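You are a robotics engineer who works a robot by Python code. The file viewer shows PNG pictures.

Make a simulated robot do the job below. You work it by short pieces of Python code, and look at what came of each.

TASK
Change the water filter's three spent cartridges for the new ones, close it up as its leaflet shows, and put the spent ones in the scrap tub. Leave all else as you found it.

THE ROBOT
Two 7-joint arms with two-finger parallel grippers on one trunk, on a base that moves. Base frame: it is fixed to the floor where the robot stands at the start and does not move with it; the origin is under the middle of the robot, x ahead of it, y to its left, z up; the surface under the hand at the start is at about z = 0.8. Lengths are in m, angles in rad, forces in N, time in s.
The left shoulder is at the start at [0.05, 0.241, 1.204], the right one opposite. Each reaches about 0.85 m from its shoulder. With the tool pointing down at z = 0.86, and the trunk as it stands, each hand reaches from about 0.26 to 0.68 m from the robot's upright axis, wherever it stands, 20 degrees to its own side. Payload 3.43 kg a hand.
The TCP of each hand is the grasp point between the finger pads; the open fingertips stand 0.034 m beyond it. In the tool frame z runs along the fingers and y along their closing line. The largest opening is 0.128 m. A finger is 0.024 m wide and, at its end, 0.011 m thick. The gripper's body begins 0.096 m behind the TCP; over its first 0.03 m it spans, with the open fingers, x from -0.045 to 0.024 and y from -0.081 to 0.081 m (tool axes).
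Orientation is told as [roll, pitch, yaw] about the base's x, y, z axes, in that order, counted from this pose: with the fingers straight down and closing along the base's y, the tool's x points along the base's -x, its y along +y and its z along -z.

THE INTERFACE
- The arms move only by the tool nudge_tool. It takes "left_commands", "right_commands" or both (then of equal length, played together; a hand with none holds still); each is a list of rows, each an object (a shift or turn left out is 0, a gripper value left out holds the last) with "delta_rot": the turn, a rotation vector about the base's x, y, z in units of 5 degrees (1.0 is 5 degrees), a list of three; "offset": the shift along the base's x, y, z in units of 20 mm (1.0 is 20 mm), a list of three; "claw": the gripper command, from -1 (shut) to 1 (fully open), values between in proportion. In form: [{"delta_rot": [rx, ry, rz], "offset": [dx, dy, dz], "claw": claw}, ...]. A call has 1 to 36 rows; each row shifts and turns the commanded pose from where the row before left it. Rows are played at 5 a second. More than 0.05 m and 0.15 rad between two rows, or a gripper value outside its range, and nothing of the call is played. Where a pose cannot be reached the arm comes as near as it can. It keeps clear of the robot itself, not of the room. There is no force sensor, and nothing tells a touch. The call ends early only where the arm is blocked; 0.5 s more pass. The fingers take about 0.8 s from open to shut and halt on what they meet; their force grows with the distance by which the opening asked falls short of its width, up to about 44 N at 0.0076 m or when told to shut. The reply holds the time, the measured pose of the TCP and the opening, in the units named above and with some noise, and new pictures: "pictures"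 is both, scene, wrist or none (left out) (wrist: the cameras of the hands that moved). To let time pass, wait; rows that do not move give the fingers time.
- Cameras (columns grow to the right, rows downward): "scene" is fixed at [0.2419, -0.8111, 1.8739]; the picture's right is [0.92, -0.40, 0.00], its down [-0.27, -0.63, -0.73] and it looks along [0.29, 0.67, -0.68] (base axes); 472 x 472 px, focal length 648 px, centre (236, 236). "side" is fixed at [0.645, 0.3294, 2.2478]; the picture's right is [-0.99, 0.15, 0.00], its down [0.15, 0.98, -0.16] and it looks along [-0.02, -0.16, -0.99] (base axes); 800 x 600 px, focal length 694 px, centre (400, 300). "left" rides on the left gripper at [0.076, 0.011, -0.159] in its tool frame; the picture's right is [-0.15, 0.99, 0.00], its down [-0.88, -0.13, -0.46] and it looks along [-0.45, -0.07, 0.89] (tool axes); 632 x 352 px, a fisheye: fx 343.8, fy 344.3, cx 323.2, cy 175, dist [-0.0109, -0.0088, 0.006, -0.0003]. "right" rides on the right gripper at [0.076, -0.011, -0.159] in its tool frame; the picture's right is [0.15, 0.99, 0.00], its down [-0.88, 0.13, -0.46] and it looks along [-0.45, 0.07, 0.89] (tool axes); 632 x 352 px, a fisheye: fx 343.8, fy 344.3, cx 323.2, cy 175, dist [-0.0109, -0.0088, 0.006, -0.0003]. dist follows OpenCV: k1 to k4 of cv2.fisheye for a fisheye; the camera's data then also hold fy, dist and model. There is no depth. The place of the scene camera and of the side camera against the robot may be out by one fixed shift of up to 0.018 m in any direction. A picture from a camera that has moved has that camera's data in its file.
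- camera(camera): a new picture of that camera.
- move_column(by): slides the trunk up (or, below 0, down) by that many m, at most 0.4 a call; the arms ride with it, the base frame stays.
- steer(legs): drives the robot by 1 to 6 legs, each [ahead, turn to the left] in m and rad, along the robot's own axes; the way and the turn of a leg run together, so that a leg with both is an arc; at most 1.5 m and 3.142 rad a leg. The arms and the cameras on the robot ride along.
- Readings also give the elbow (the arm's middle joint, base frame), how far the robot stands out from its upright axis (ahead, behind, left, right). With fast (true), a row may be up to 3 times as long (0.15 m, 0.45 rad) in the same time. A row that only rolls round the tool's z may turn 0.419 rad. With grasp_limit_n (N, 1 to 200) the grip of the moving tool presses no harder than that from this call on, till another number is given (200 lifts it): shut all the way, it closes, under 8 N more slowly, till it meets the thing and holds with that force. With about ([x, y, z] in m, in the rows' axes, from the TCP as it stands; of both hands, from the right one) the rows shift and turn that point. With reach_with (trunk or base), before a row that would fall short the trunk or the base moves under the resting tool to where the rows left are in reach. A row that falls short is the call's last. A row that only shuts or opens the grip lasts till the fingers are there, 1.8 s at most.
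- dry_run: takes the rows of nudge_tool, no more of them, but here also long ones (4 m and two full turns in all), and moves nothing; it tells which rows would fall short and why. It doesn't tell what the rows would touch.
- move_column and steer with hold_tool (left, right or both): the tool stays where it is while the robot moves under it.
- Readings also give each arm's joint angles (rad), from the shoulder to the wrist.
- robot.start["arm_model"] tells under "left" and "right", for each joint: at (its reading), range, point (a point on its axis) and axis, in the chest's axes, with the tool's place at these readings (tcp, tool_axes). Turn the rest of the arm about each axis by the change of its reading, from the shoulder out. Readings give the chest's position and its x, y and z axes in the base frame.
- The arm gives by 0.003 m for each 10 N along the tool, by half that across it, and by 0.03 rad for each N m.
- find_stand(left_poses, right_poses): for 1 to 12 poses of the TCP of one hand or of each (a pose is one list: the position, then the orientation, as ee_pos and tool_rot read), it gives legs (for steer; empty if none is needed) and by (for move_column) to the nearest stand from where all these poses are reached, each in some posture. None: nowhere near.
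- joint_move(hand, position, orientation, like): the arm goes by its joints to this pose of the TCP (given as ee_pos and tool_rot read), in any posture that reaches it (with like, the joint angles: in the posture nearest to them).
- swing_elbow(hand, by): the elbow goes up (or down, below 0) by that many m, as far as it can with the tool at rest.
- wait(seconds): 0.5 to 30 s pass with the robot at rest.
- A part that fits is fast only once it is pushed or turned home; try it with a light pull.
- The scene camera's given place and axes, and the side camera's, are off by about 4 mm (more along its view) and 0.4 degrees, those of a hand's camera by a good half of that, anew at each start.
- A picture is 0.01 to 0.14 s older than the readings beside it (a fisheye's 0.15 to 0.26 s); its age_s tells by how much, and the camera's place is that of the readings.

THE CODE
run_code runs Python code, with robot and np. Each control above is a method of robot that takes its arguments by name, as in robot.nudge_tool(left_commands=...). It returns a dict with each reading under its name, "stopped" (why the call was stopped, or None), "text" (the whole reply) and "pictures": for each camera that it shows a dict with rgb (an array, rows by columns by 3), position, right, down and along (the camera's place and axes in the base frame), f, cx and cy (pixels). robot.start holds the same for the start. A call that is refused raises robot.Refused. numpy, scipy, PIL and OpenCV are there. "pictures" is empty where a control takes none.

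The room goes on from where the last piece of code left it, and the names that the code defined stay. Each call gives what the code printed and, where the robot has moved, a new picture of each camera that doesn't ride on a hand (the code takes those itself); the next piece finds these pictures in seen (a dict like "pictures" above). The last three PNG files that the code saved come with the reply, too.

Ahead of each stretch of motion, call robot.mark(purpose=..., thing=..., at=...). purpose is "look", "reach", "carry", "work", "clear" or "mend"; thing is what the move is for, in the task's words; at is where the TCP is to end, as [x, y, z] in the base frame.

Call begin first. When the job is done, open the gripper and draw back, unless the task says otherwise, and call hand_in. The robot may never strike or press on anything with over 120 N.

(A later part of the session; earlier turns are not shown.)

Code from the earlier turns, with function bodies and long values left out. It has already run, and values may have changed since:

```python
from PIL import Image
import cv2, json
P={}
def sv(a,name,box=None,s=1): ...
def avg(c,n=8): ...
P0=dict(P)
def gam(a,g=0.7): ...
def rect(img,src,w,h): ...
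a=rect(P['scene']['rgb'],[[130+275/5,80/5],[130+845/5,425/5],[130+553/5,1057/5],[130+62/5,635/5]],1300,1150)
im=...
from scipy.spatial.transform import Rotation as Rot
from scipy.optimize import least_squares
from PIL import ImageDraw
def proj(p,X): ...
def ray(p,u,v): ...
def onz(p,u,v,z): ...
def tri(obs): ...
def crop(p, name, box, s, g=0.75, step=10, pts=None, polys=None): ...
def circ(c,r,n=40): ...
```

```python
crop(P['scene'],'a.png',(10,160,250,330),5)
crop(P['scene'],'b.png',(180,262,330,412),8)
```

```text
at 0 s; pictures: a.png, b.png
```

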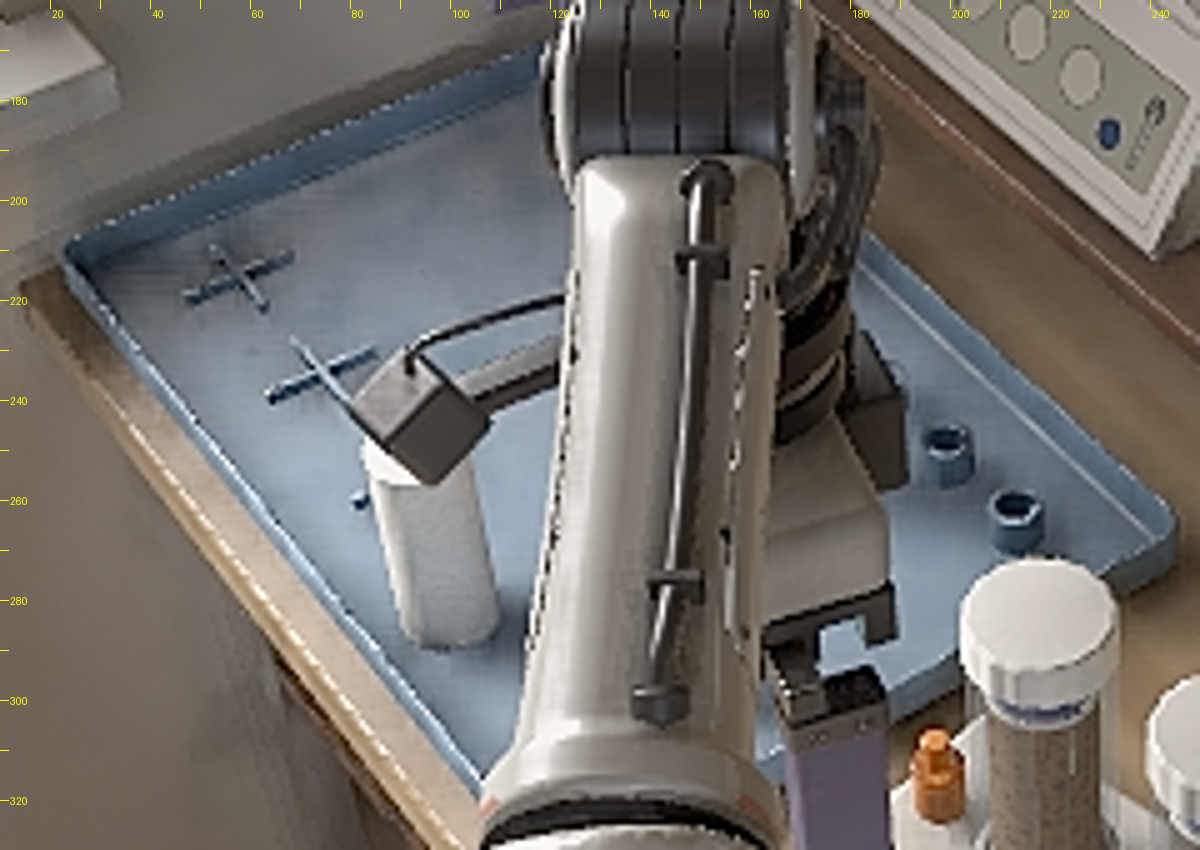

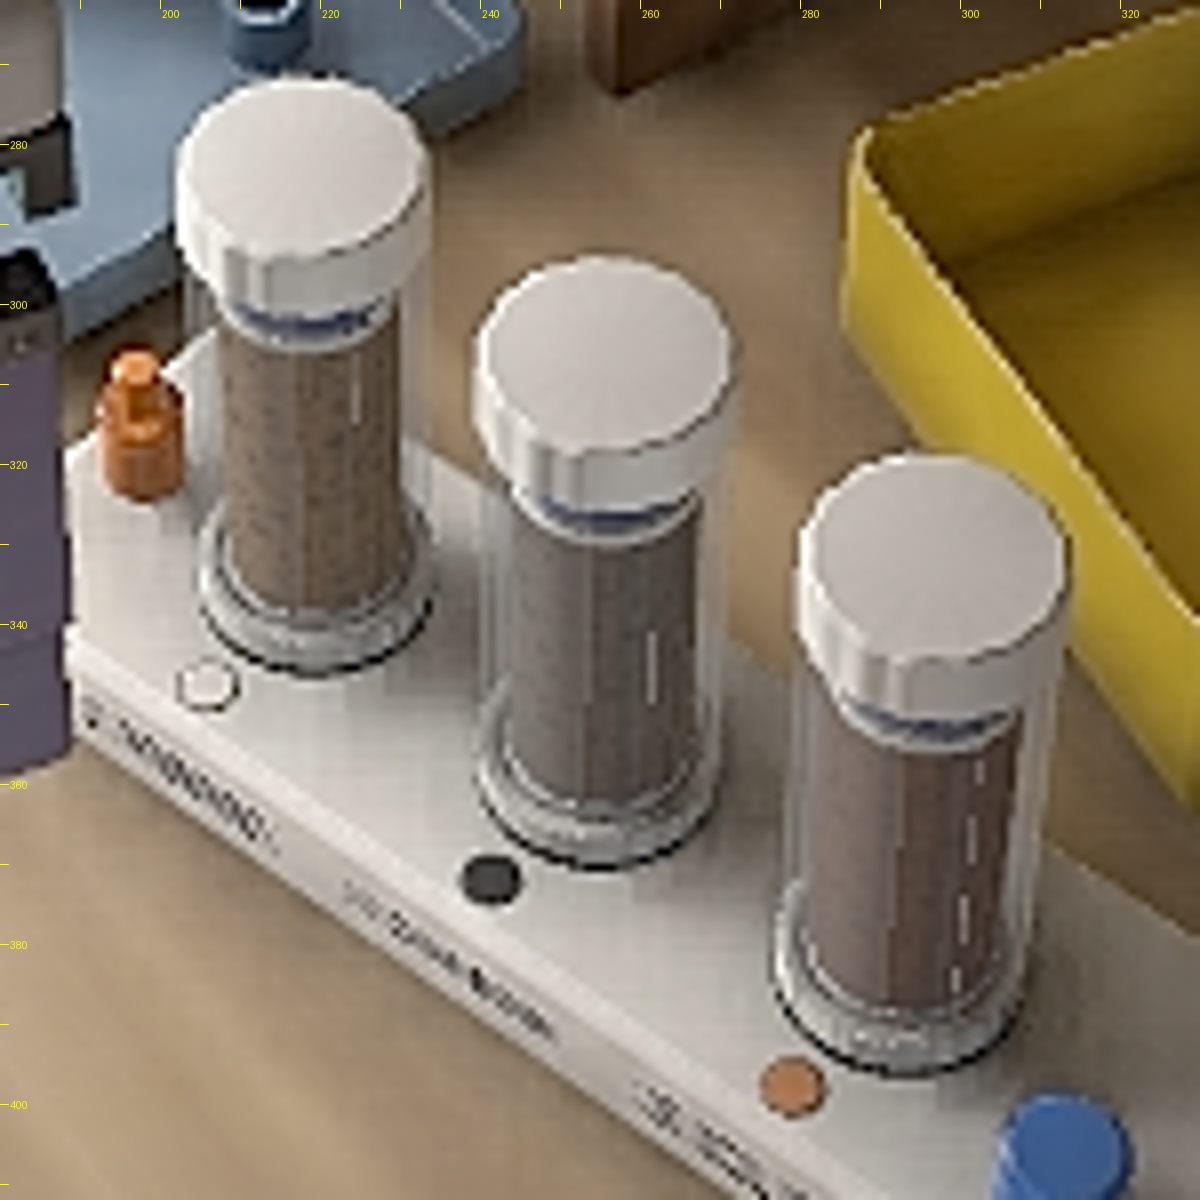

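```python
obs={
'dotO':{'scene':(279.2,397.8),'side':(397.0,150.8),'right':(282.2,189.4),'left':(110+269/6,80+633/6)},
'dotK':{'scene':(241.4,371.9),'side':(422,183.8),'right':(338.2,172.4),'left':(110+453/6,80+474/6)},
'dotW':{'scene':(206,347.6),'right':(396.4,154.8),'left':(110+672/6,80+295/6)},
'H1':{'scene':(180+302/8,262+166/8),'side':(434.8,207.2),'right':(427.4,239)},
'H2':{'scene':(180+605/8,262+353/8),'side':(406.8,170)},
'H3':{'scene':(180+935/8,262+556/8),'side':(379,133)},
'cW':{'side':(546.6,340.2),'left':(320+426/5,55/5),'right':(470+770/6,60+334/6)},
'cO':{'side':(465.4,366.6),'right':(470+613/6,60+898/6)},
'cK':{'side':(463.4,448.4),'left':(320+1010/5,679/5),'right':(470+858/6,60+1009/6)},
'S0':{'side':(483.2,305),'left':(320+81/5,397/5),'right':(470+232/6,60+493/6)},
'S1':{'side':(412.8,337),'scene':(10+1017/5,160+508/5),'left':(320+266/5,825/5),'right':(470+316/6,60+950/6)},
'S2':{'side':(423.2,361.8),'scene':(10+947/5,160+441/5),'left':(320+416/5,768/5),'right':(470+450/6,60+928/6)},
'X1':{'side':(542.4,389.2),'left':(320+624/5,55/5)},
'X2':{'side':(560.8,430.4),'scene':(10+322/5,160+372/5),'right':(470+912/6,60+306/6)},
'X3':{'side':(580,472.4),'scene':(10+238/5,160+273/5)},
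'inlet':{'scene':(180+135/8,262+368/8),'side':(310+833/6,70+1058/6),'left':(110+913/6,80+328/6)},
'knob':{'scene':(170+715/5,240+832/5),'right':(190+279/5,110+524/5)},
'bc1':{'scene':(170+835/5,240+1025/5),'side':(310+328/6,70+178/6),'right':(190+76/5,110+476/5),'left':(110+37/6,80+797/6)},
}
def adj(p,dp,dr):
    q=dict(p);R=Rot.from_rotvec(dr).as_matrix()
    q['position']=p['position']+dp
    for k in('right','down','along'):q[k]=R@p[k]
    return q
cams=['scene','side','left','right'];names=list(obs)
X0=np.array([tri([(P0[c],*uv) for c,uv in obs[n].items()])[0] for n in names])
def unpack(x):
    sh=x[:3];C={}
    for i,c in enumerate(cams):
        C[c]=adj(P0[c],x[3+6*i:6+6*i]+(sh if i<2 else 0),x[6+6*i:9+6*i])
    return C,x[27:].reshape(-1,3)
def res(x):
    C,X=unpack(x);r=list(x[:3]/0.01)
    for i,c in enumerate(cams):
        s=1 if i<2 else .55
        r+=list(x[3+6*i:6+6*i]/(0.003*s));r+=list(x[6+6*i:9+6*i]/(0.006*s))
    for n,Xn in zip(names,X):
        for c,uv in obs[n].items(): r+=list((proj(C[c],Xn)[0]-uv)/0.4)
    return np.array(r)
s=least_squares(res,np.r_[np.zeros(27),X0.ravel()])
C,X=unpack(s.x);print(s.cost,s.x[:3],s.x[3:27].reshape(4,6))
W=dict(zip(names,X))
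for n in names: print(n,W[n],[np.round(proj(C[c],W[n])[0]-uv,1) for c,uv in obs[n].items()])
print('S3',onz(C['side'],433.8,386.6,W['S1'][2]))
```

```text
1716.9037333112333 [ 0.0023 -0.0109 -0.0395] [[-0.0036 -0.0023 -0.0068  0.0325 -0.0205  0.0171]
 [ 0.0038  0.0014  0.0032 -0.0104  0.0042  0.006 ]
 [-0.0009 -0.0034  0.0032 -0.008   0.0031  0.006 ]
 [ 0.0008  0.0037 -0.0021 -0.0106  0.0024 -0.0095]]
dotO [ 0.577  -0.2235  0.859 ] [array([-0. ,  0.5]), array([-0.7, -0.9]), array([1.1, 0.4]), array([-0.4, -0.6])]
dotK [ 0.5374 -0.1459  0.858 ] [array([0.3, 0.6]), array([-1.1, -0.6]), array([ 1.6, -0.2]), array([-0.9, -0.2])]
dotW [ 0.4986 -0.0682  0.8565] [array([1.2, 1. ]), array([ 1.7, -0.4]), array([-0.8,  0.4])]
H1 [ 0.5324 -0.0509  1.0038] [array([1.9, 0.4]), array([-0.8, -1.8]), array([ 2., -1.])]
H2 [ 0.5709 -0.125   1.0017] [array([ 0.2, -0. ]), array([0.2, 0. ])]
H3 [ 0.6115 -0.2033  1.0015] [array([ 0.1, -0. ]), array([0.1, 0. ])]
cW [0.3586 0.2145 0.9182] [array([-1.9,  1.5]), array([-1.5,  1.1]), array([ 2.5, -2.1])]
cO [0.5172 0.2374 0.9185] [array([-2.3, -0.7]), array([ 1.7, -1.4])]
cK [0.5438 0.3862 0.9195] [array([-1.8,  0.4]), array([-1.7,  0.7]), array([ 3.2, -1.7])]
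S0 [0.4534 0.1181 0.8361] [array([-2. ,  0.6]), array([-1.2,  0.8]), array([ 1.8, -1.8])]
S1 [0.5902 0.1669 0.8591] [array([5. , 0.8]), array([-4.5, -3.7]), array([ 3.5, -1.2]), array([-11.3,   4.3])]
S2 [0.5773 0.2164 0.8592] [array([4.9, 0.1]), array([-3.6, -2.7]), array([ 3.5, -0.7]), array([-10.1,   3.9])]
X1 [0.3611 0.2992 0.8316] [array([-0.4, -0.2]), array([ 0.2, -0.3])]
X2 [0.3401 0.3836 0.8283] [array([-1. ,  0.1]), array([2.9, 2.1]), array([ 3.9, -1.9])]
X3 [0.3157 0.4673 0.8386] [array([1.4, 0.1]), array([1.8, 0.2])]
inlet [0.5049 0.004  0.8945] [array([0. , 0.2]), array([0.4, 1.1]), array([-0.7,  0.4])]
knob [ 0.6154 -0.2743  0.8809] [array([-0.2,  0.3]), array([0.1, 0.3])]
bc1 [ 0.6261 -0.3441  0.8576] [array([-0.3,  0.8]), array([ 0.1, -0.6]), array([1. , 1.1]), array([-0.3, -0.4])]
S3 [0.5734 0.2652 0.8591]
at 0 s; pictures: none, as the robot has not moved
```

```python
obs['S3']={'side':(433.8,386.6),'right':obs['S2']['right']}
obs['S2']['right']=obs['S1'].pop('right')
names=list(obs)
X0=np.array([tri([(P0[c],*uv) for c,uv in obs[n].items()])[0] for n in names])
s=least_squares(res,np.r_[np.zeros(27),X0.ravel()],loss='soft_l1')
C,X=unpack(s.x);print(s.cost,s.x[:3],s.x[3:27].reshape(4,6))
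W=dict(zip(names,X))
for n in names: print(n,W[n],[np.round(proj(C[c],W[n])[0]-uv,1) for c,uv in obs[n].items()])
```

```text
12.532120149093636 [ 0.0081 -0.0052  0.0001] [[-0.0005  0.     -0.0006  0.0021  0.0004  0.0029]
 [ 0.0011 -0.0005  0.0006 -0.0019 -0.0058  0.0007]
 [ 0.0003 -0.0005  0.0011  0.0003 -0.0009  0.0043]
 [-0.0005  0.0007 -0.0011 -0.0063  0.0016 -0.0025]]
dotO [ 0.5874 -0.226   0.8401] [array([-0. , -0.1]), array([-0.1, -0.2]), array([-0.1,  0.1]), array([ 0.2, -0.3])]
dotK [ 0.5462 -0.1455  0.8395] [array([-0. , -0.1]), array([-0.2, -0.1]), array([ 0. , -0.1]), array([-0. , -0.1])]
dotW [ 0.5051 -0.065   0.8393] [array([ 0.1, -0.1]), array([-0., -0.]), array([-0. , -0.1])]
H1 [ 0.5411 -0.0462  0.9925] [array([0.1, 0.2]), array([-0.2, -0.3]), array([ 0.4, -0.1])]
H2 [ 0.5819 -0.1255  0.9926] [array([-0.1,  0. ]), array([-0.1, -0. ])]
H3 [ 0.6233 -0.2063  0.993 ] [array([-0.,  0.]), array([-0., -0.])]
cW [0.3605 0.2255 0.9061] [array([-0.1,  0.1]), array([-0.1, -0.1]), array([0.1, 0.1])]
cO [0.5241 0.2524 0.906 ] [array([0.1, 0. ]), array([-0.1,  0.1])]
cK [0.553  0.4043 0.9062] [array([0.1, 0.1]), array([-0.1,  0. ]), array([-0.,  0.])]
S0 [0.4586 0.1272 0.8214] [array([ 0., -0.]), array([0. , 0.1]), array([-0. , -0.1])]
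S1 [0.6138 0.1713 0.8195] [array([-0.2, -0. ]), array([-0.1, -0.1]), array([-0.1, -0.1])]
S2 [0.5999 0.2251 0.8197] [array([ 0.1, -0.1]), array([-0.1, -0.1]), array([0.1, 0.2]), array([-0.2, -0.1])]
X1 [0.3656 0.316  0.8038] [array([-0.4, -0.1]), array([ 0.1, -0.3])]
X2 [0.343  0.4041 0.8053] [array([0.1, 0. ]), array([ 0.1, -0. ]), array([-0.,  0.])]
X3 [0.3205 0.4917 0.8068] [array([0., 0.]), array([0.1, 0. ])]
inlet [0.5142 0.0072 0.8764] [array([-0.1,  0.3]), array([0.5, 0.7]), array([-0.1,  1. ])]
knob [ 0.6288 -0.2776  0.8606] [array([ 0.2, -0.2]), array([-0. , -0.2])]
bc1 [ 0.6384 -0.3512  0.8381] [array([-0. ,  0.3]), array([0.4, 0.1]), array([0.1, 0.2]), array([-0. ,  0.3])]
S3 [0.5863 0.2785 0.8207] [array([0., 0.]), array([-0.,  0.])]
at 0 s; pictures: none, as the robot has not moved
```

```python
crop(P['side'],'a.png',(400,0,800,600),2.2,g=0.6,step=20)
crop(P['side'],'b.png',(180,110,400,380),4.5,g=0.6)
crop(P['scene'],'c.png',(230,170,472,472),4,g=0.6)
for uv in [(428,36),(527,262),(625,483),(192,125),(274,342)]: print('table',uv,onz(C['side'],*uv,0.80))
print('sill',tri([(C['scene'],31,173),(C['side'],615,492)]))
```

```text
table (428, 36) [ 0.4762 -0.4996  0.8   ]
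table (527, 262) [0.3479 0.0467 0.8   ]
table (625, 483) [0.233  0.5264 0.8   ]
table (192, 125) [ 1.0244 -0.3684  0.8   ]
table (274, 342) [0.9021 0.1366 0.8   ]
sill (array([0.288 , 0.5228, 0.925 ]), [array([1.2, 0.2]), array([1.6, 0.2])])
at 0 s; pictures: a.png, b.png, c.png
```

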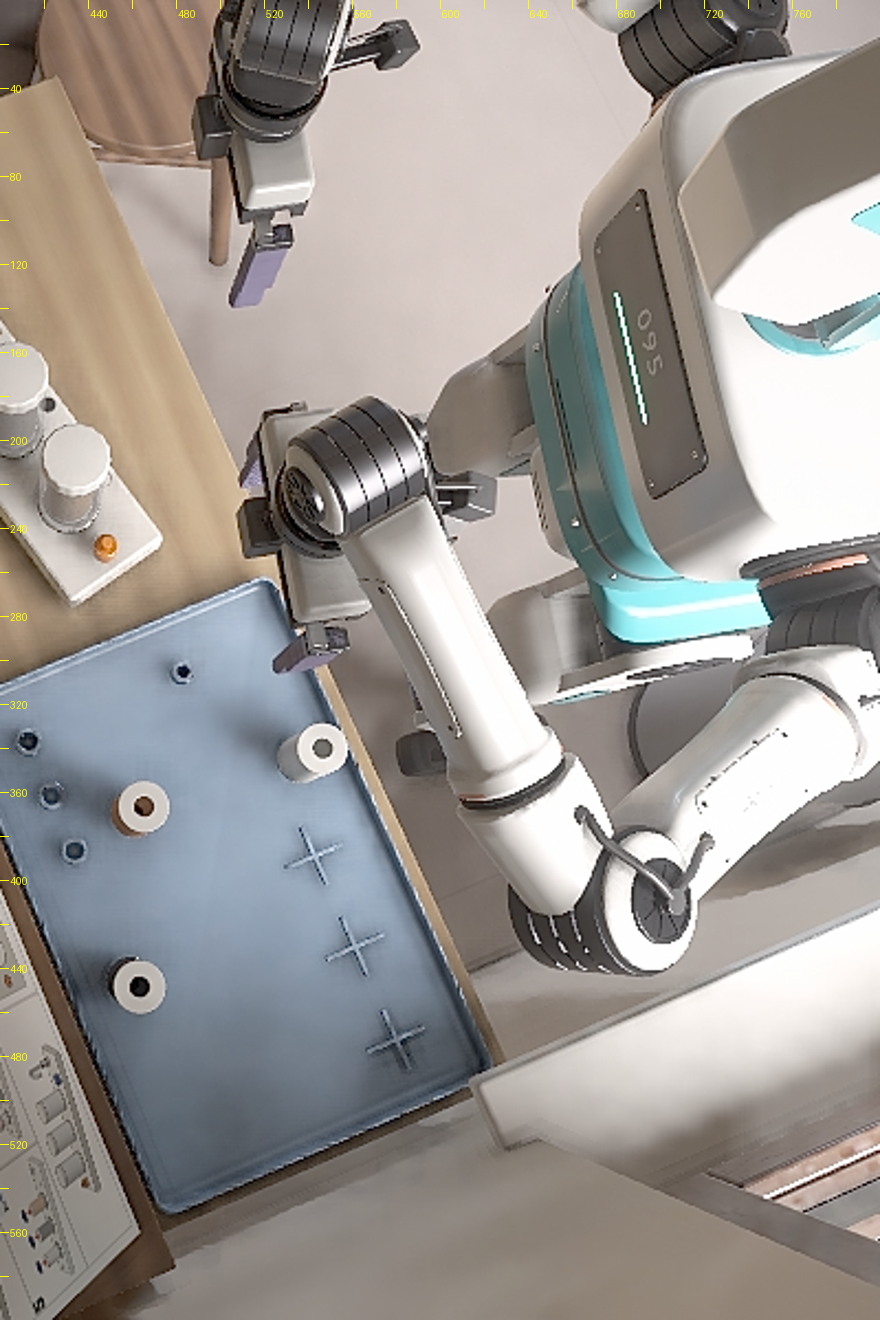

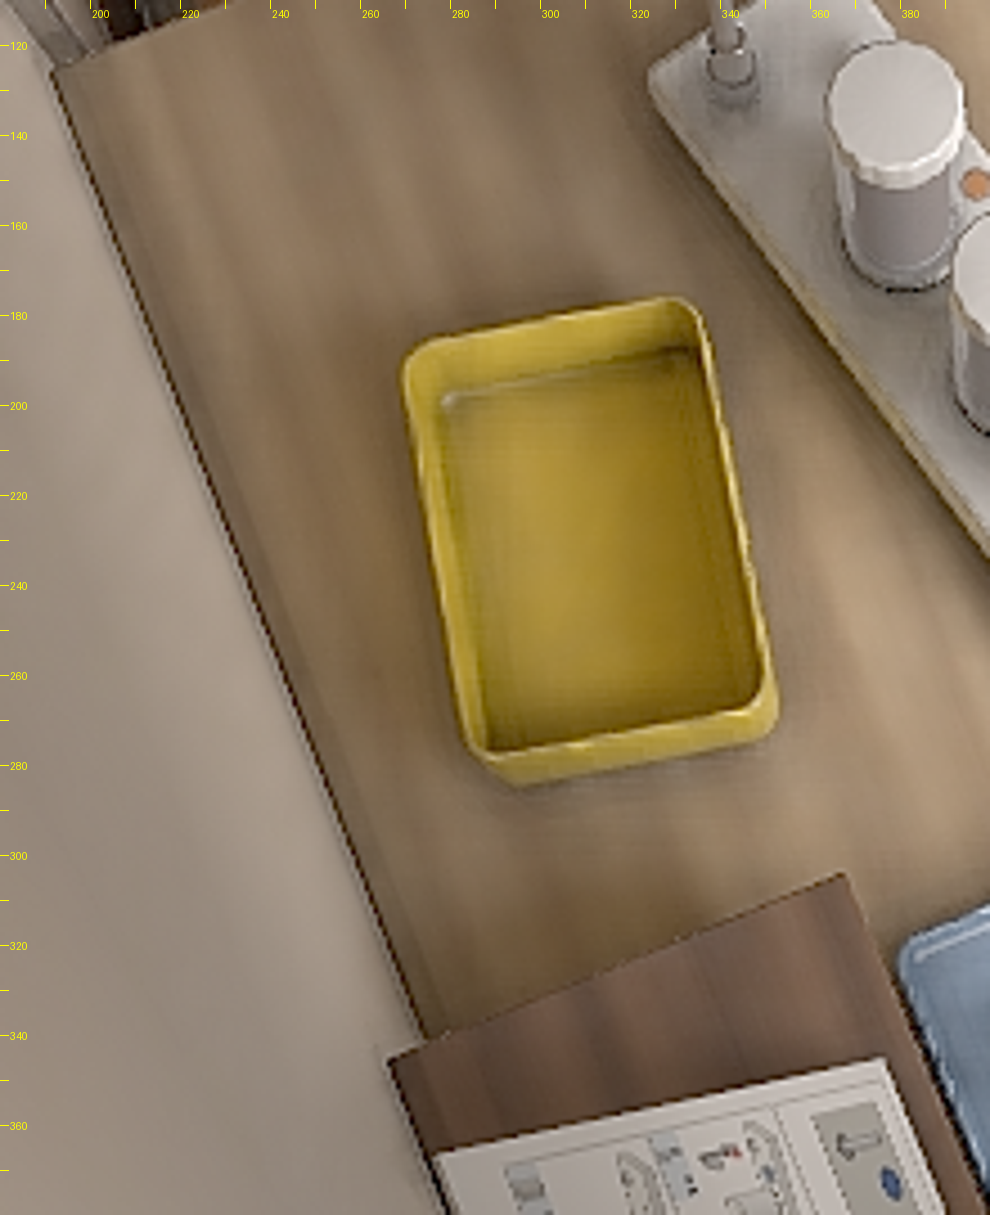

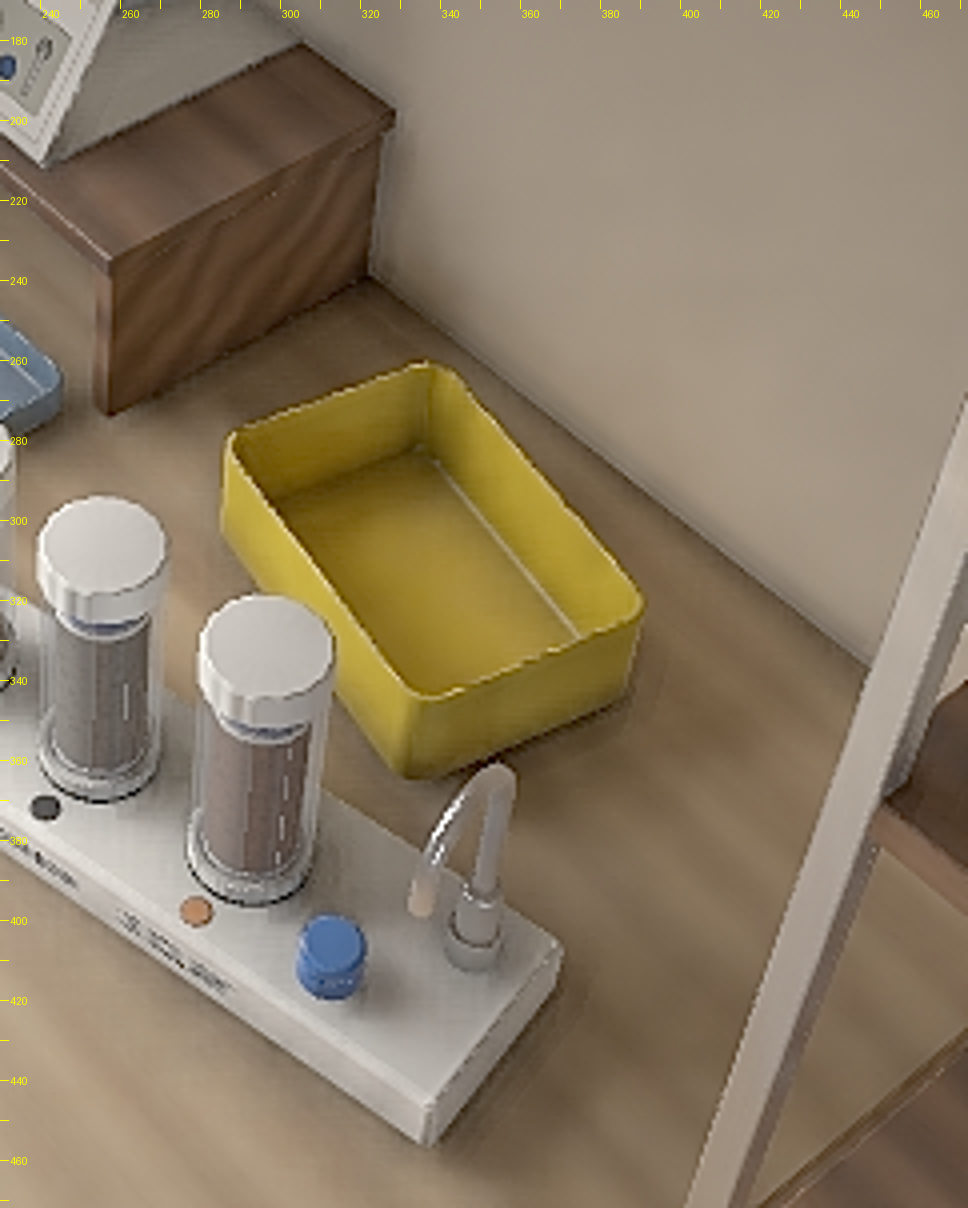

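```python
sc=lambda x,y:(C['scene'],230+x/4,170+y/4)
sd=lambda x,y:(C['side'],180+x/4.5,110+y/4.5)
print('tub rim',[tri([sc(*a),sd(*b)]) for a,b in [((232,435),(757,700)),((432,362),(480,752)),((642,605),(410,350)),((420,697),(688,303))]])
print('shelf corner',tri([sc(108,262),sd(845,875)]),tri([sc(395,112),sd(388,1060)]))
print('leaflet br',tri([sc(45,168),sd(884,1058)]),'tr',tri([(C['scene'],299,85),sd(437,1155)]))
print('leaflet bl',tri([(C['scene'],142.4,127),(C['side'],400+140/2.2,1235/2.2)]))
print('spout top',tri([sc(480,772),(C['side'],310+245/6,70+100/6)]),'spout foot',tri([sc(473,935),(C['side'],310+195/6,70+330/6)]))
print('base corners',[onz(C['side'],310+x/6,70+y/6,0.839) for x,y in [(328,178),(85,340),(738,1220),(982,1045)]])
for z in(0.05,0.2,0.4,0.6):print(z,onz(C['side'],580,342,z),onz(C['side'],595,195,z),onz(C['side'],622,280,z))
print('waist',onz(C['side'],640,190,0.9),onz(C['side'],663,100,1.2))
print('stool',onz(C['side'],497,70,0.45),onz(C['side'],499,120,0.0))
AM=robot.start['arm_model']
def fk(h,q,full=False):
    m=AM[h];T=np.eye(4);pts=[]
    for i in range(7):
        a=np.array(m['axis'][i],float);a/=np.linalg.norm(a);p=np.array(m['point'][i])
        pts.append((T@np.r_[p,1])[:3])
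        R=Rot.from_rotvec(a*(q[i]-m['at'][i])).as_matrix();A=np.eye(4);A[:3,:3]=R;A[:3,3]=p-R@p;T=T@A
    pos=(T@np.r_[m['tcp'],1])[:3];Rt=T[:3,:3]@np.array(m['tool_axes']).T
    return (pos,Rt,np.array(pts)) if full else (pos,Rt)
print(fk('left',robot.start['left_joint angles']))
print(robot.find_stand(left_poses=[[0.553,0.404,0.91,0,0,0],[0.623,-0.206,1.06,0,0,0]],right_poses=[[0.541,-0.046,1.14,0,0,0],[0.623,-0.206,1.14,0,0,0],[0.79,-0.03,0.9,0,0,0]]))
```

```text
tub rim [(array([0.7228, 0.0132, 0.8701]), [array([-0.1,  0. ]), array([-0.1, -0. ])]), (array([0.8485, 0.0188, 0.8704]), [array([ 0.3, -0. ]), array([0.3, 0.1])]), (array([ 0.8578, -0.1728,  0.8718]), [array([0., 0.]), array([ 0., -0.])]), (array([ 0.729 , -0.1772,  0.8689]), [array([-0.2,  0.1]), array([-0.2, -0.1])])]
shelf corner (array([0.6927, 0.1076, 0.9261]), [array([0.1, 0. ]), array([0.1, 0. ])]) (array([0.896 , 0.1575, 0.9266]), [array([0., 0.]), array([ 0., -0.])])
leaflet br (array([0.6888, 0.1878, 0.9305]), [array([-0.7,  0.1]), array([-0.8, -0.2])]) tr (array([0.8346, 0.2255, 1.1953]), [array([-0.2,  0. ]), array([-0.2, -0.1])])
leaflet bl (array([0.5876, 0.6001, 0.9317]), [array([-0.2, -0. ]), array([-0.3, -0. ])])
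spout top (array([ 0.6661, -0.3046,  1.0026]), [array([-1.8,  0.2]), array([-1.5, -0.5])]) spout foot (array([ 0.6932, -0.2944,  0.8531]), [array([ 0.5, -0. ]), array([0.4, 0.1])])
base corners [array([ 0.6392, -0.3512,  0.839 ]), array([ 0.7338, -0.3032,  0.839 ]), array([0.5526, 0.0488, 0.839 ]), array([0.4592, 0.0002, 0.839 ])]
0.05 [0.0691 0.1839 0.05  ] [-0.0712 -0.2851  0.05  ] [-0.1022  0.0072  0.05  ]
0.2 [0.1091 0.1935 0.2   ] [-0.0217 -0.2435  0.2   ] [-0.0506  0.0288  0.2   ]
0.4 [0.1623 0.2062 0.4   ] [ 0.0443 -0.1881  0.4   ] [0.0182 0.0576 0.4   ]
0.6 [0.2155 0.2189 0.6   ] [ 0.1103 -0.1328  0.6   ] [0.087  0.0864 0.6   ]
waist [ 0.1177 -0.0464  0.9   ] [ 0.1703 -0.1057  1.2   ]
stool [ 0.2597 -0.5688  0.45  ] [ 0.1855 -0.6103  0.    ]
(array([ 0.4261,  0.1097, -0.0149]), array([[-1.    ,  0.002 ,  0.001 ],
       [ 0.002 ,  1.    , -0.0006],
       [-0.001 , -0.0006, -1.    ]]))
{'stopped': None, 'text': 'legs: None\nby: None', 'legs': None, 'by': None, 'pictures': {}}
at 0 s; pictures: scene, side
```

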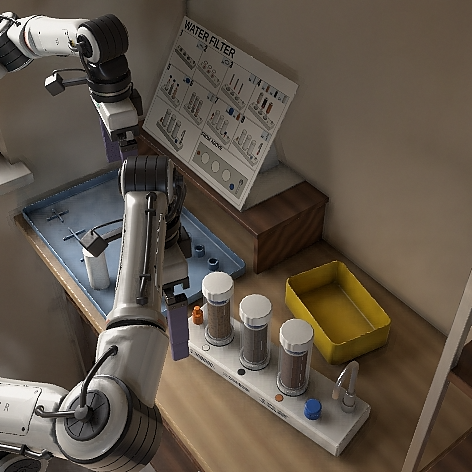

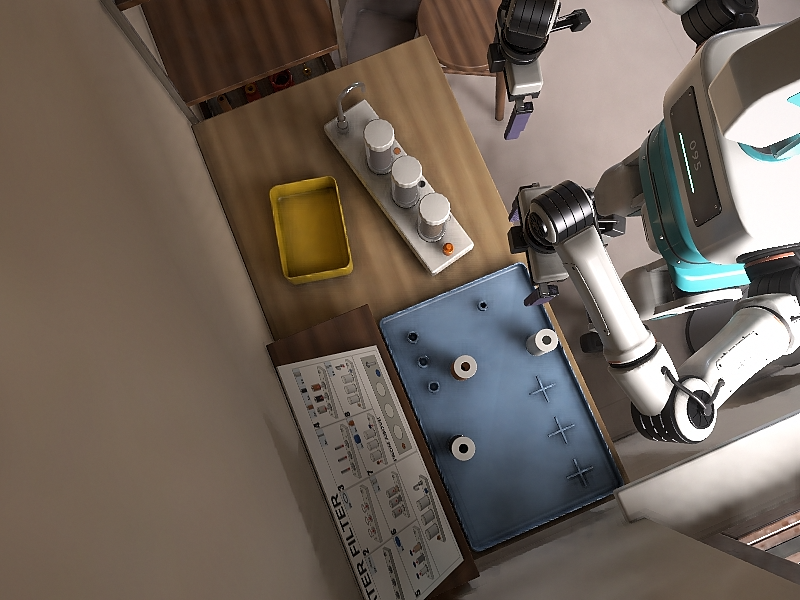

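```python
Lbl=np.array([0.5876,0.6001,0.931]);Lbr=np.array([0.6888,0.1878,0.931]);Ltr=np.array([0.8346,0.2255,1.1953])
def leaf(p,u0=0,u1=1,v0=0,v1=1,w=1300):
    h=int(w*(v1-v0)*0.304/((u1-u0)*0.4245))
    U,V=np.meshgrid(np.linspace(u0,u1,w),np.linspace(v1,v0,h))
    X=Lbl+U.reshape(-1,1)*(Lbr-Lbl)+V.reshape(-1,1)*(Ltr-Lbr)
    uv=(proj(p,X)-0.5).astype(np.float32)
    return cv2.remap(p['rgb'].astype(np.float32),uv[:,0].reshape(h,w),uv[:,1].reshape(h,w),cv2.INTER_CUBIC)
sv(np.clip(leaf(C['left'],0,0.55,0,0.9,1000)*2,0,255),'a.png')
sv(np.clip(leaf(C['side'],0,0.55,0.28,0.9,1200)*2,0,255),'b.png')
sv(np.clip(leaf(C['scene'],0,0.55,0.28,0.9,1200)*2,0,255),'c.png')
```

```text
at 0 s; pictures: a.png, b.png, c.png
```

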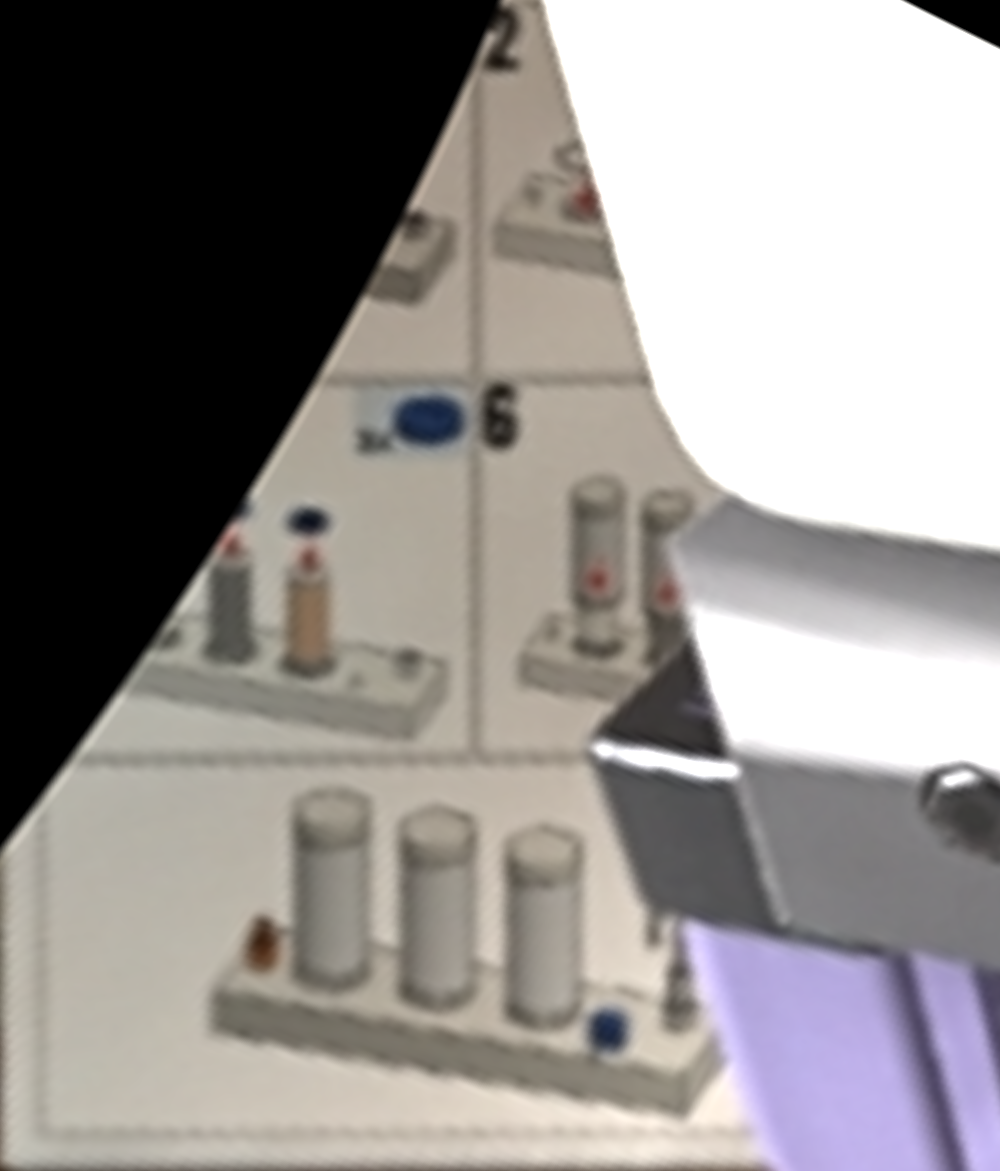

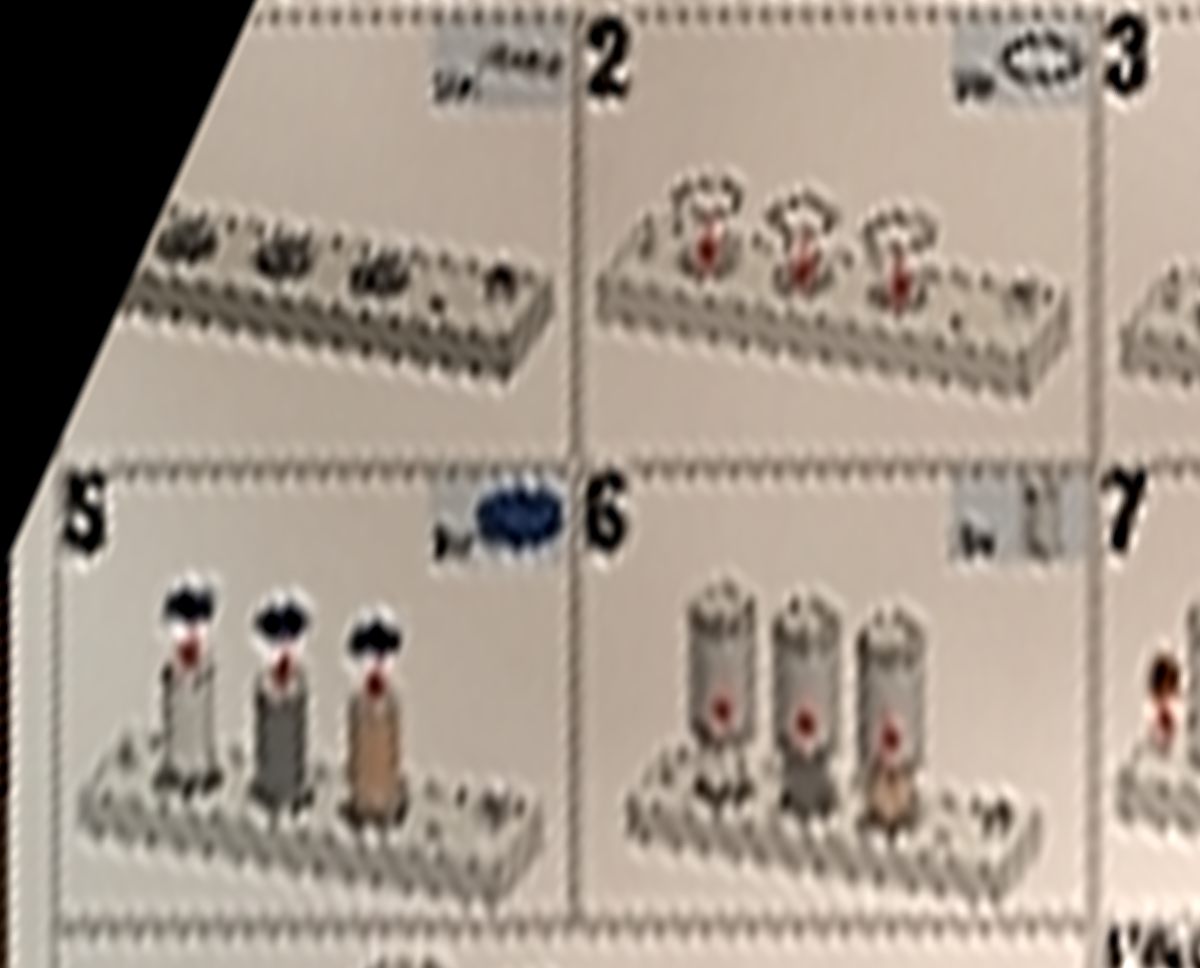

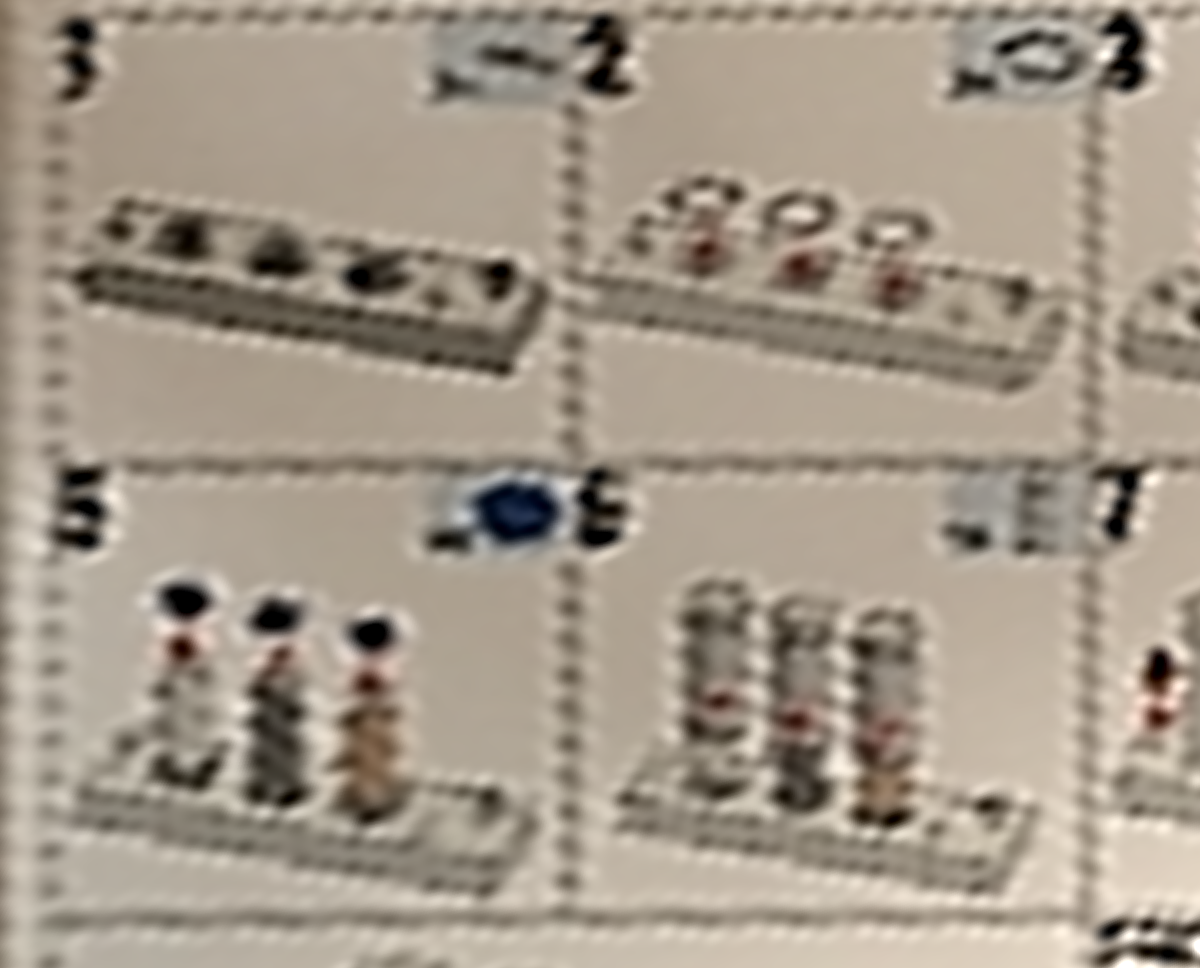

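```python
R0=np.diag([-1.,1,-1])
def RT(yaw=0,pitch=0,roll=0): return Rot.from_euler('xyz',[roll,pitch,yaw]).as_matrix()@R0
def ik(h,pos,Rt,stand,q0=None,cz=1.2046):
    Rb=Rot.from_euler('z',stand[2]).as_matrix()
    p=Rb.T@(np.array(pos)-[stand[0],stand[1],cz]);Rr=Rb.T@Rt
    rg=np.array(AM[h]['range']);mid=rg.mean(1);half=(rg[:,1]-rg[:,0])/2
    q0=np.array(AM[h]['at']) if q0 is None else np.clip(q0,rg[:,0]+1e-3,rg[:,1]-1e-3)
    def f(q):
        a,B=fk(h,q)
        return np.r_[(a-p)*1000,Rot.from_matrix(B@Rr.T).as_rotvec()*200,0.3*((q-mid)/half)**4,0.05*(q-q0)]
    s=least_squares(f,q0,bounds=(rg[:,0],rg[:,1]),max_nfev=60)
    a,B,pts=fk(h,s.x,True)
    return s.x,np.linalg.norm(a-p),np.min(np.minimum(s.x-rg[:,0],rg[:,1]-s.x)),Rb@pts[3]+[stand[0],stand[1],cz]
H=[W['H1'][:2],W['H2'][:2],W['H3'][:2]]
tests=[('right','H1up',[*H[0],1.135]),('right','H3up',[*H[2],1.135]),('right','H3',[*H[2],0.95]),('right','tub1',[.77,-.14,.91]),('right','tub2',[.77,-.08,.91]),('right','tub3',[.765,-.02,.91]),('right','tubup',[.765,-.05,1.0]),
('right','cO',[.524,.252,.91]),('right','park',[.48,-.24,.95]),('right','park3',[.53,-.41,.95]),('left','cW',[.36,.2255,.91]),('left','cK',[.553,.404,.91]),('left','H1',[*H[0],1.09]),('left','H2',[*H[1],1.09]),('left','H3',[*H[2],1.09])]
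for stand in [(0.13,0,0.1),(0.14,0.0,0.0),(0.15,-0.1,0.1),(0.16,-0.12,0.23)]:
    print(stand,'edge gap',0.349-(stand[0]*.973+stand[1]*.229))
    for h,n,p in tests:
        q,e,m,el=ik(h,p,RT(0.3 if h=='right' else -0.2),stand)
        print('  ',h,n,'err %.3f margin %.2f'%(e,m),np.round(q,2),np.round(el,2))
```

```text
(0.13, 0, 0.1) edge gap 0.22250999999999999
   right H1up err 0.000 margin 0.39 [ 2.11  0.48 -1.7   1.75  2.06 -1.61  1.06] [ 0.46 -0.33  1.35]
   right H3up err 0.000 margin 0.30 [ 2.14  0.8  -1.84  1.61  1.96 -1.71  0.58] [ 0.42 -0.42  1.32]
   right H3 err 0.000 margin 0.53 [ 1.62  0.89 -1.7   1.75  1.59 -1.48  0.66] [ 0.44 -0.44  1.21]
   right tub1 err 0.000 margin 0.55 [ 1.49  0.33 -1.63  0.8   1.58 -1.46  0.28] [ 0.51 -0.29  1.18]
   right tub2 err 0.000 margin 0.54 [ 1.48  0.16 -1.61  0.66  1.56 -1.47  0.31] [ 0.51 -0.23  1.18]
   right tub3 err 0.000 margin 0.36 [ 1.47 -0.05 -1.57  0.45  1.52 -1.48  0.29] [ 0.51 -0.17  1.17]
   right tubup err 0.000 margin 0.42 [ 1.66  0.09 -1.68  0.64  1.7  -1.58  0.34] [ 0.51 -0.21  1.23]
   right cO err 0.011 margin 0.00 [ 1.41 -0.4  -1.57  0.94  1.41 -1.47  1.15] [ 0.46 -0.07  1.16]
   right park err 0.000 margin 0.18 [ 1.6   1.25 -1.67  2.33  1.52 -1.51  0.88] [ 0.35 -0.51  1.21]
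   right park3 err 0.000 margin 0.49 [ 1.34  1.55 -1.4   1.97  1.54 -1.52  0.22] [ 0.26 -0.54  1.2 ]
   left cW err 0.006 margin 0.00 [ 1.8   0.95 -2.1   2.51 -1.74  1.27 -1.89] [0.32 0.51 1.24]
   left cK err 0.000 margin 0.16 [ 1.52  1.11 -1.69  1.7  -1.61  1.41 -2.84] [0.28 0.53 1.19]
   left H1 err 0.000 margin 0.35 [ 2.01 -0.06 -1.71  1.37 -1.11  1.51 -2.06] [0.44 0.24 1.33]
   left H2 err 0.000 margin 0.00 [ 1.92 -0.4  -1.65  0.8  -1.19  1.64 -2.24] [0.43 0.13 1.3 ]
   left H3 err 0.038 margin 0.00 [ 1.85 -0.4  -1.57  0.81 -1.32  1.45 -2.21] [0.43 0.13 1.28]
(0.14, 0.0, 0.0) edge gap 0.21277999999999997
   right H1up err 0.000 margin 0.41 [ 2.1   0.36 -1.68  1.69  2.07 -1.6   1.01] [ 0.45 -0.33  1.35]
   right H3up err 0.000 margin 0.32 [ 2.1   0.67 -1.8   1.54  1.97 -1.69  0.55] [ 0.41 -0.42  1.33]
   right H3 err 0.000 margin 0.55 [ 1.64  0.74 -1.72  1.69  1.61 -1.46  0.64] [ 0.43 -0.44  1.22]
   right tub1 err 0.000 margin 0.54 [ 1.48  0.14 -1.61  0.64  1.56 -1.47  0.2 ] [ 0.5  -0.27  1.18]
   right tub2 err 0.000 margin 0.34 [ 1.47 -0.06 -1.56  0.42  1.51 -1.48  0.19] [ 0.5  -0.2   1.17]
   right tub3 err 0.003 margin 0.10 [ 1.47 -0.3  -1.52  0.13  1.48 -1.46  0.13] [ 0.48 -0.13  1.17]
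   right tubup err 0.000 margin 0.27 [ 1.63 -0.14 -1.6   0.38  1.63 -1.61  0.21] [ 0.49 -0.18  1.22]
   right cO err 0.025 margin 0.00 [ 1.39 -0.4  -1.57  1.06  1.38 -1.41  1.17] [ 0.46 -0.1   1.15]
   right park err 0.000 margin 0.23 [ 1.64  1.1  -1.72  2.28  1.54 -1.48  0.88] [ 0.35 -0.51  1.21]
   right park3 err 0.000 margin 0.48 [ 1.51  1.4  -1.57  1.93  1.54 -1.52  0.23] [ 0.26 -0.54  1.2 ]
   left cW err 0.020 margin 0.00 [ 1.89  1.03 -2.23  2.51 -1.67  1.24 -1.91] [0.36 0.5  1.25]
   left cK err 0.000 margin 0.19 [ 1.46  1.32 -1.63  1.84 -1.64  1.42 -2.81] [0.29 0.54 1.19]
   left H1 err 0.000 margin 0.48 [ 2.04  0.08 -1.73  1.52 -1.1   1.49 -1.96] [0.47 0.25 1.34]
   left H2 err 0.000 margin 0.17 [ 1.95 -0.23 -1.7   1.03 -1.14  1.59 -2.1 ] [0.47 0.15 1.31]
   left H3 err 0.022 margin 0.00 [ 1.85 -0.4  -1.57  0.72 -1.33  1.56 -2.2 ] [0.46 0.1  1.28]
(0.15, -0.1, 0.1) edge gap 0.22594999999999998
   right H1up err 0.000 margin 0.43 [ 2.1   0.18 -1.67  1.57  2.09 -1.58  1.17] [ 0.49 -0.34  1.36]
   right H3up err 0.000 margin 0.34 [ 2.09  0.58 -1.76  1.61  2.   -1.66  0.81] [ 0.47 -0.46  1.34]
   right H3 err 0.000 margin 0.57 [ 1.66  0.64 -1.75  1.76  1.62 -1.44  0.91] [ 0.5  -0.48  1.22]
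   right tub1 err 0.000 margin 0.52 [ 1.49  0.12 -1.63  0.74  1.57 -1.46  0.42] [ 0.53 -0.32  1.18]
   right tub2 err 0.000 margin 0.27 [ 1.47 -0.14 -1.56  0.41  1.51 -1.49  0.34] [ 0.52 -0.24  1.17]
   right tub3 err 0.007 margin 0.04 [ 1.46 -0.36 -1.53  0.13  1.48 -1.44  0.29] [ 0.49 -0.18  1.18]
   right tubup err 0.000 margin 0.08 [ 1.62 -0.32 -1.55  0.13  1.58 -1.62  0.25] [ 0.5  -0.19  1.22]
   right cO err 0.054 margin 0.00 [ 1.37 -0.4  -1.57  1.03  1.35 -1.25  1.24] [ 0.48 -0.17  1.15]
   right park err 0.000 margin 0.17 [ 1.68  0.87 -1.76  2.34  1.55 -1.44  1.27] [ 0.46 -0.54  1.22]
   right park3 err 0.000 margin 0.33 [ 1.51  1.41 -1.58  2.19  1.53 -1.53  0.58] [ 0.32 -0.63  1.2 ]
   left cW err 0.007 margin 0.00 [ 2.02  1.5  -2.32  2.51 -1.76  1.38 -2.42] [0.18 0.46 1.21]
   left cK err 0.007 margin 0.00 [ 1.81  1.24 -2.05  1.64 -1.57  1.3  -3.  ] [0.26 0.44 1.22]
   left H1 err 0.000 margin 0.52 [ 2.05  0.27 -1.74  1.71 -1.11  1.49 -2.06] [0.44 0.24 1.34]
   left H2 err 0.000 margin 0.39 [ 2.   -0.01 -1.72  1.34 -1.12  1.53 -2.13] [0.46 0.15 1.33]
   left H3 err 0.000 margin 0.03 [ 1.9  -0.37 -1.66  0.76 -1.2   1.65 -2.31] [0.45 0.04 1.29]
(0.16, -0.12, 0.23) edge gap 0.22079999999999997
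   right H1up err 0.000 margin 0.42 [ 2.1   0.27 -1.66  1.67  2.08 -1.59  1.31] [ 0.53 -0.35  1.36]
   right H3up err 0.000 margin 0.35 [ 2.16  0.72 -1.8   1.76  2.03 -1.66  0.94] [ 0.51 -0.48  1.34]
   right H3 err 0.000 margin 0.56 [ 1.66  0.79 -1.74  1.91  1.6  -1.45  1.04] [ 0.54 -0.49  1.22]
   right tub1 err 0.000 margin 0.57 [ 1.51  0.36 -1.67  1.04  1.58 -1.44  0.62] [ 0.57 -0.36  1.18]
   right tub2 err 0.000 margin 0.55 [ 1.5   0.16 -1.65  0.84  1.57 -1.46  0.61] [ 0.57 -0.3   1.18]
   right tub3 err 0.000 margin 0.32 [ 1.47 -0.08 -1.59  0.53  1.53 -1.48  0.54] [ 0.55 -0.23  1.17]
   right tubup err 0.000 margin 0.44 [ 1.67  0.07 -1.69  0.76  1.72 -1.57  0.61] [ 0.57 -0.27  1.23]
   right cO err 0.042 margin 0.00 [ 1.4  -0.4  -1.57  0.94  1.39 -1.29  1.27] [ 0.5  -0.15  1.16]
   right park err 0.000 margin 0.05 [ 1.67  0.97 -1.76  2.46  1.52 -1.46  1.42] [ 0.51 -0.54  1.22]
   right park3 err 0.000 margin 0.17 [ 1.22  1.61 -1.3   2.34  1.52 -1.5   0.66] [ 0.34 -0.64  1.21]
   left cW err 0.000 margin 0.03 [ 1.35  1.41 -1.6   2.48 -1.8   1.44 -2.49] [0.15 0.44 1.19]
   left cK err 0.012 margin 0.00 [ 1.75  1.06 -2.01  1.55 -1.57  1.28 -3.  ] [0.26 0.42 1.23]
   left H1 err 0.000 margin 0.52 [ 2.04  0.19 -1.71  1.66 -1.11  1.49 -2.15] [0.41 0.23 1.34]
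   left H2 err 0.000 margin 0.30 [ 1.99 -0.11 -1.69  1.29 -1.12  1.54 -2.21] [0.44 0.14 1.33]
   left H3 err 0.006 margin 0.00 [ 1.88 -0.4  -1.57  0.84 -1.28  1.63 -2.32] [0.44 0.05 1.29]
at 0 s; pictures: none, as the robot has not moved
```

```python
print('wall/floor',onz(C['side'],400+470/2.2,972/2.2,0.0),onz(C['side'],400+600/2.2,915/2.2,0.0),onz(C['side'],400+470/2.2,972/2.2,0.08))
print('window jamb',onz(C['side'],400+540/2.2,1140/2.2,0.925), onz(C['side'],400+500/2.2,1148/2.2,0.925))
def row(dp,dr,claw=None):
    r={'offset':[float(x) for x in np.asarray(dp)/0.02],'delta_rot':[float(x) for x in np.asarray(dr)/np.radians(5)]}
    if claw is not None:r['claw']=float(claw)
    return r
r=robot.dry_run(left_commands=[row(np.array([.36,.2255,1.05])-robot.start['left_ee_pos'],[0,0,0]),row([0,0,-.14],[0,0,0]),row([0.26,-0.43,0.18],[0,0,0])])
print(r)
crop(P['scene'],'a.png',(0,200,240,472),4,g=0.45)
crop(P['right'],'b.png',(150,0,632,130),3,g=0.55)
```

```text
wall/floor [0.0106 0.5087 0.    ] [-0.1913  0.4569  0.    ] [0.0335 0.5021 0.08  ]
window jamb [0.2448 0.576  0.925 ] [0.279  0.5774 0.925 ]
{'stopped': None, 'text': "left hand would fall short: row 3 (row 3: the arm would meet the robot's body; short by 0.149 m and 0.0 rad; no clear posture reaches the last pose from here; with reach_with the robot looks for a place from which the rows are in reach)", 'left hand would fall short': "row 3 (row 3: the arm would meet the robot's body; short by 0.149 m and 0.0 rad; no clear posture reaches the last pose from here; with reach_with the robot looks for a place from which the rows are in reach)", 'pictures': {}}
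at 0 s; pictures: scene, side, a.png, b.png
```

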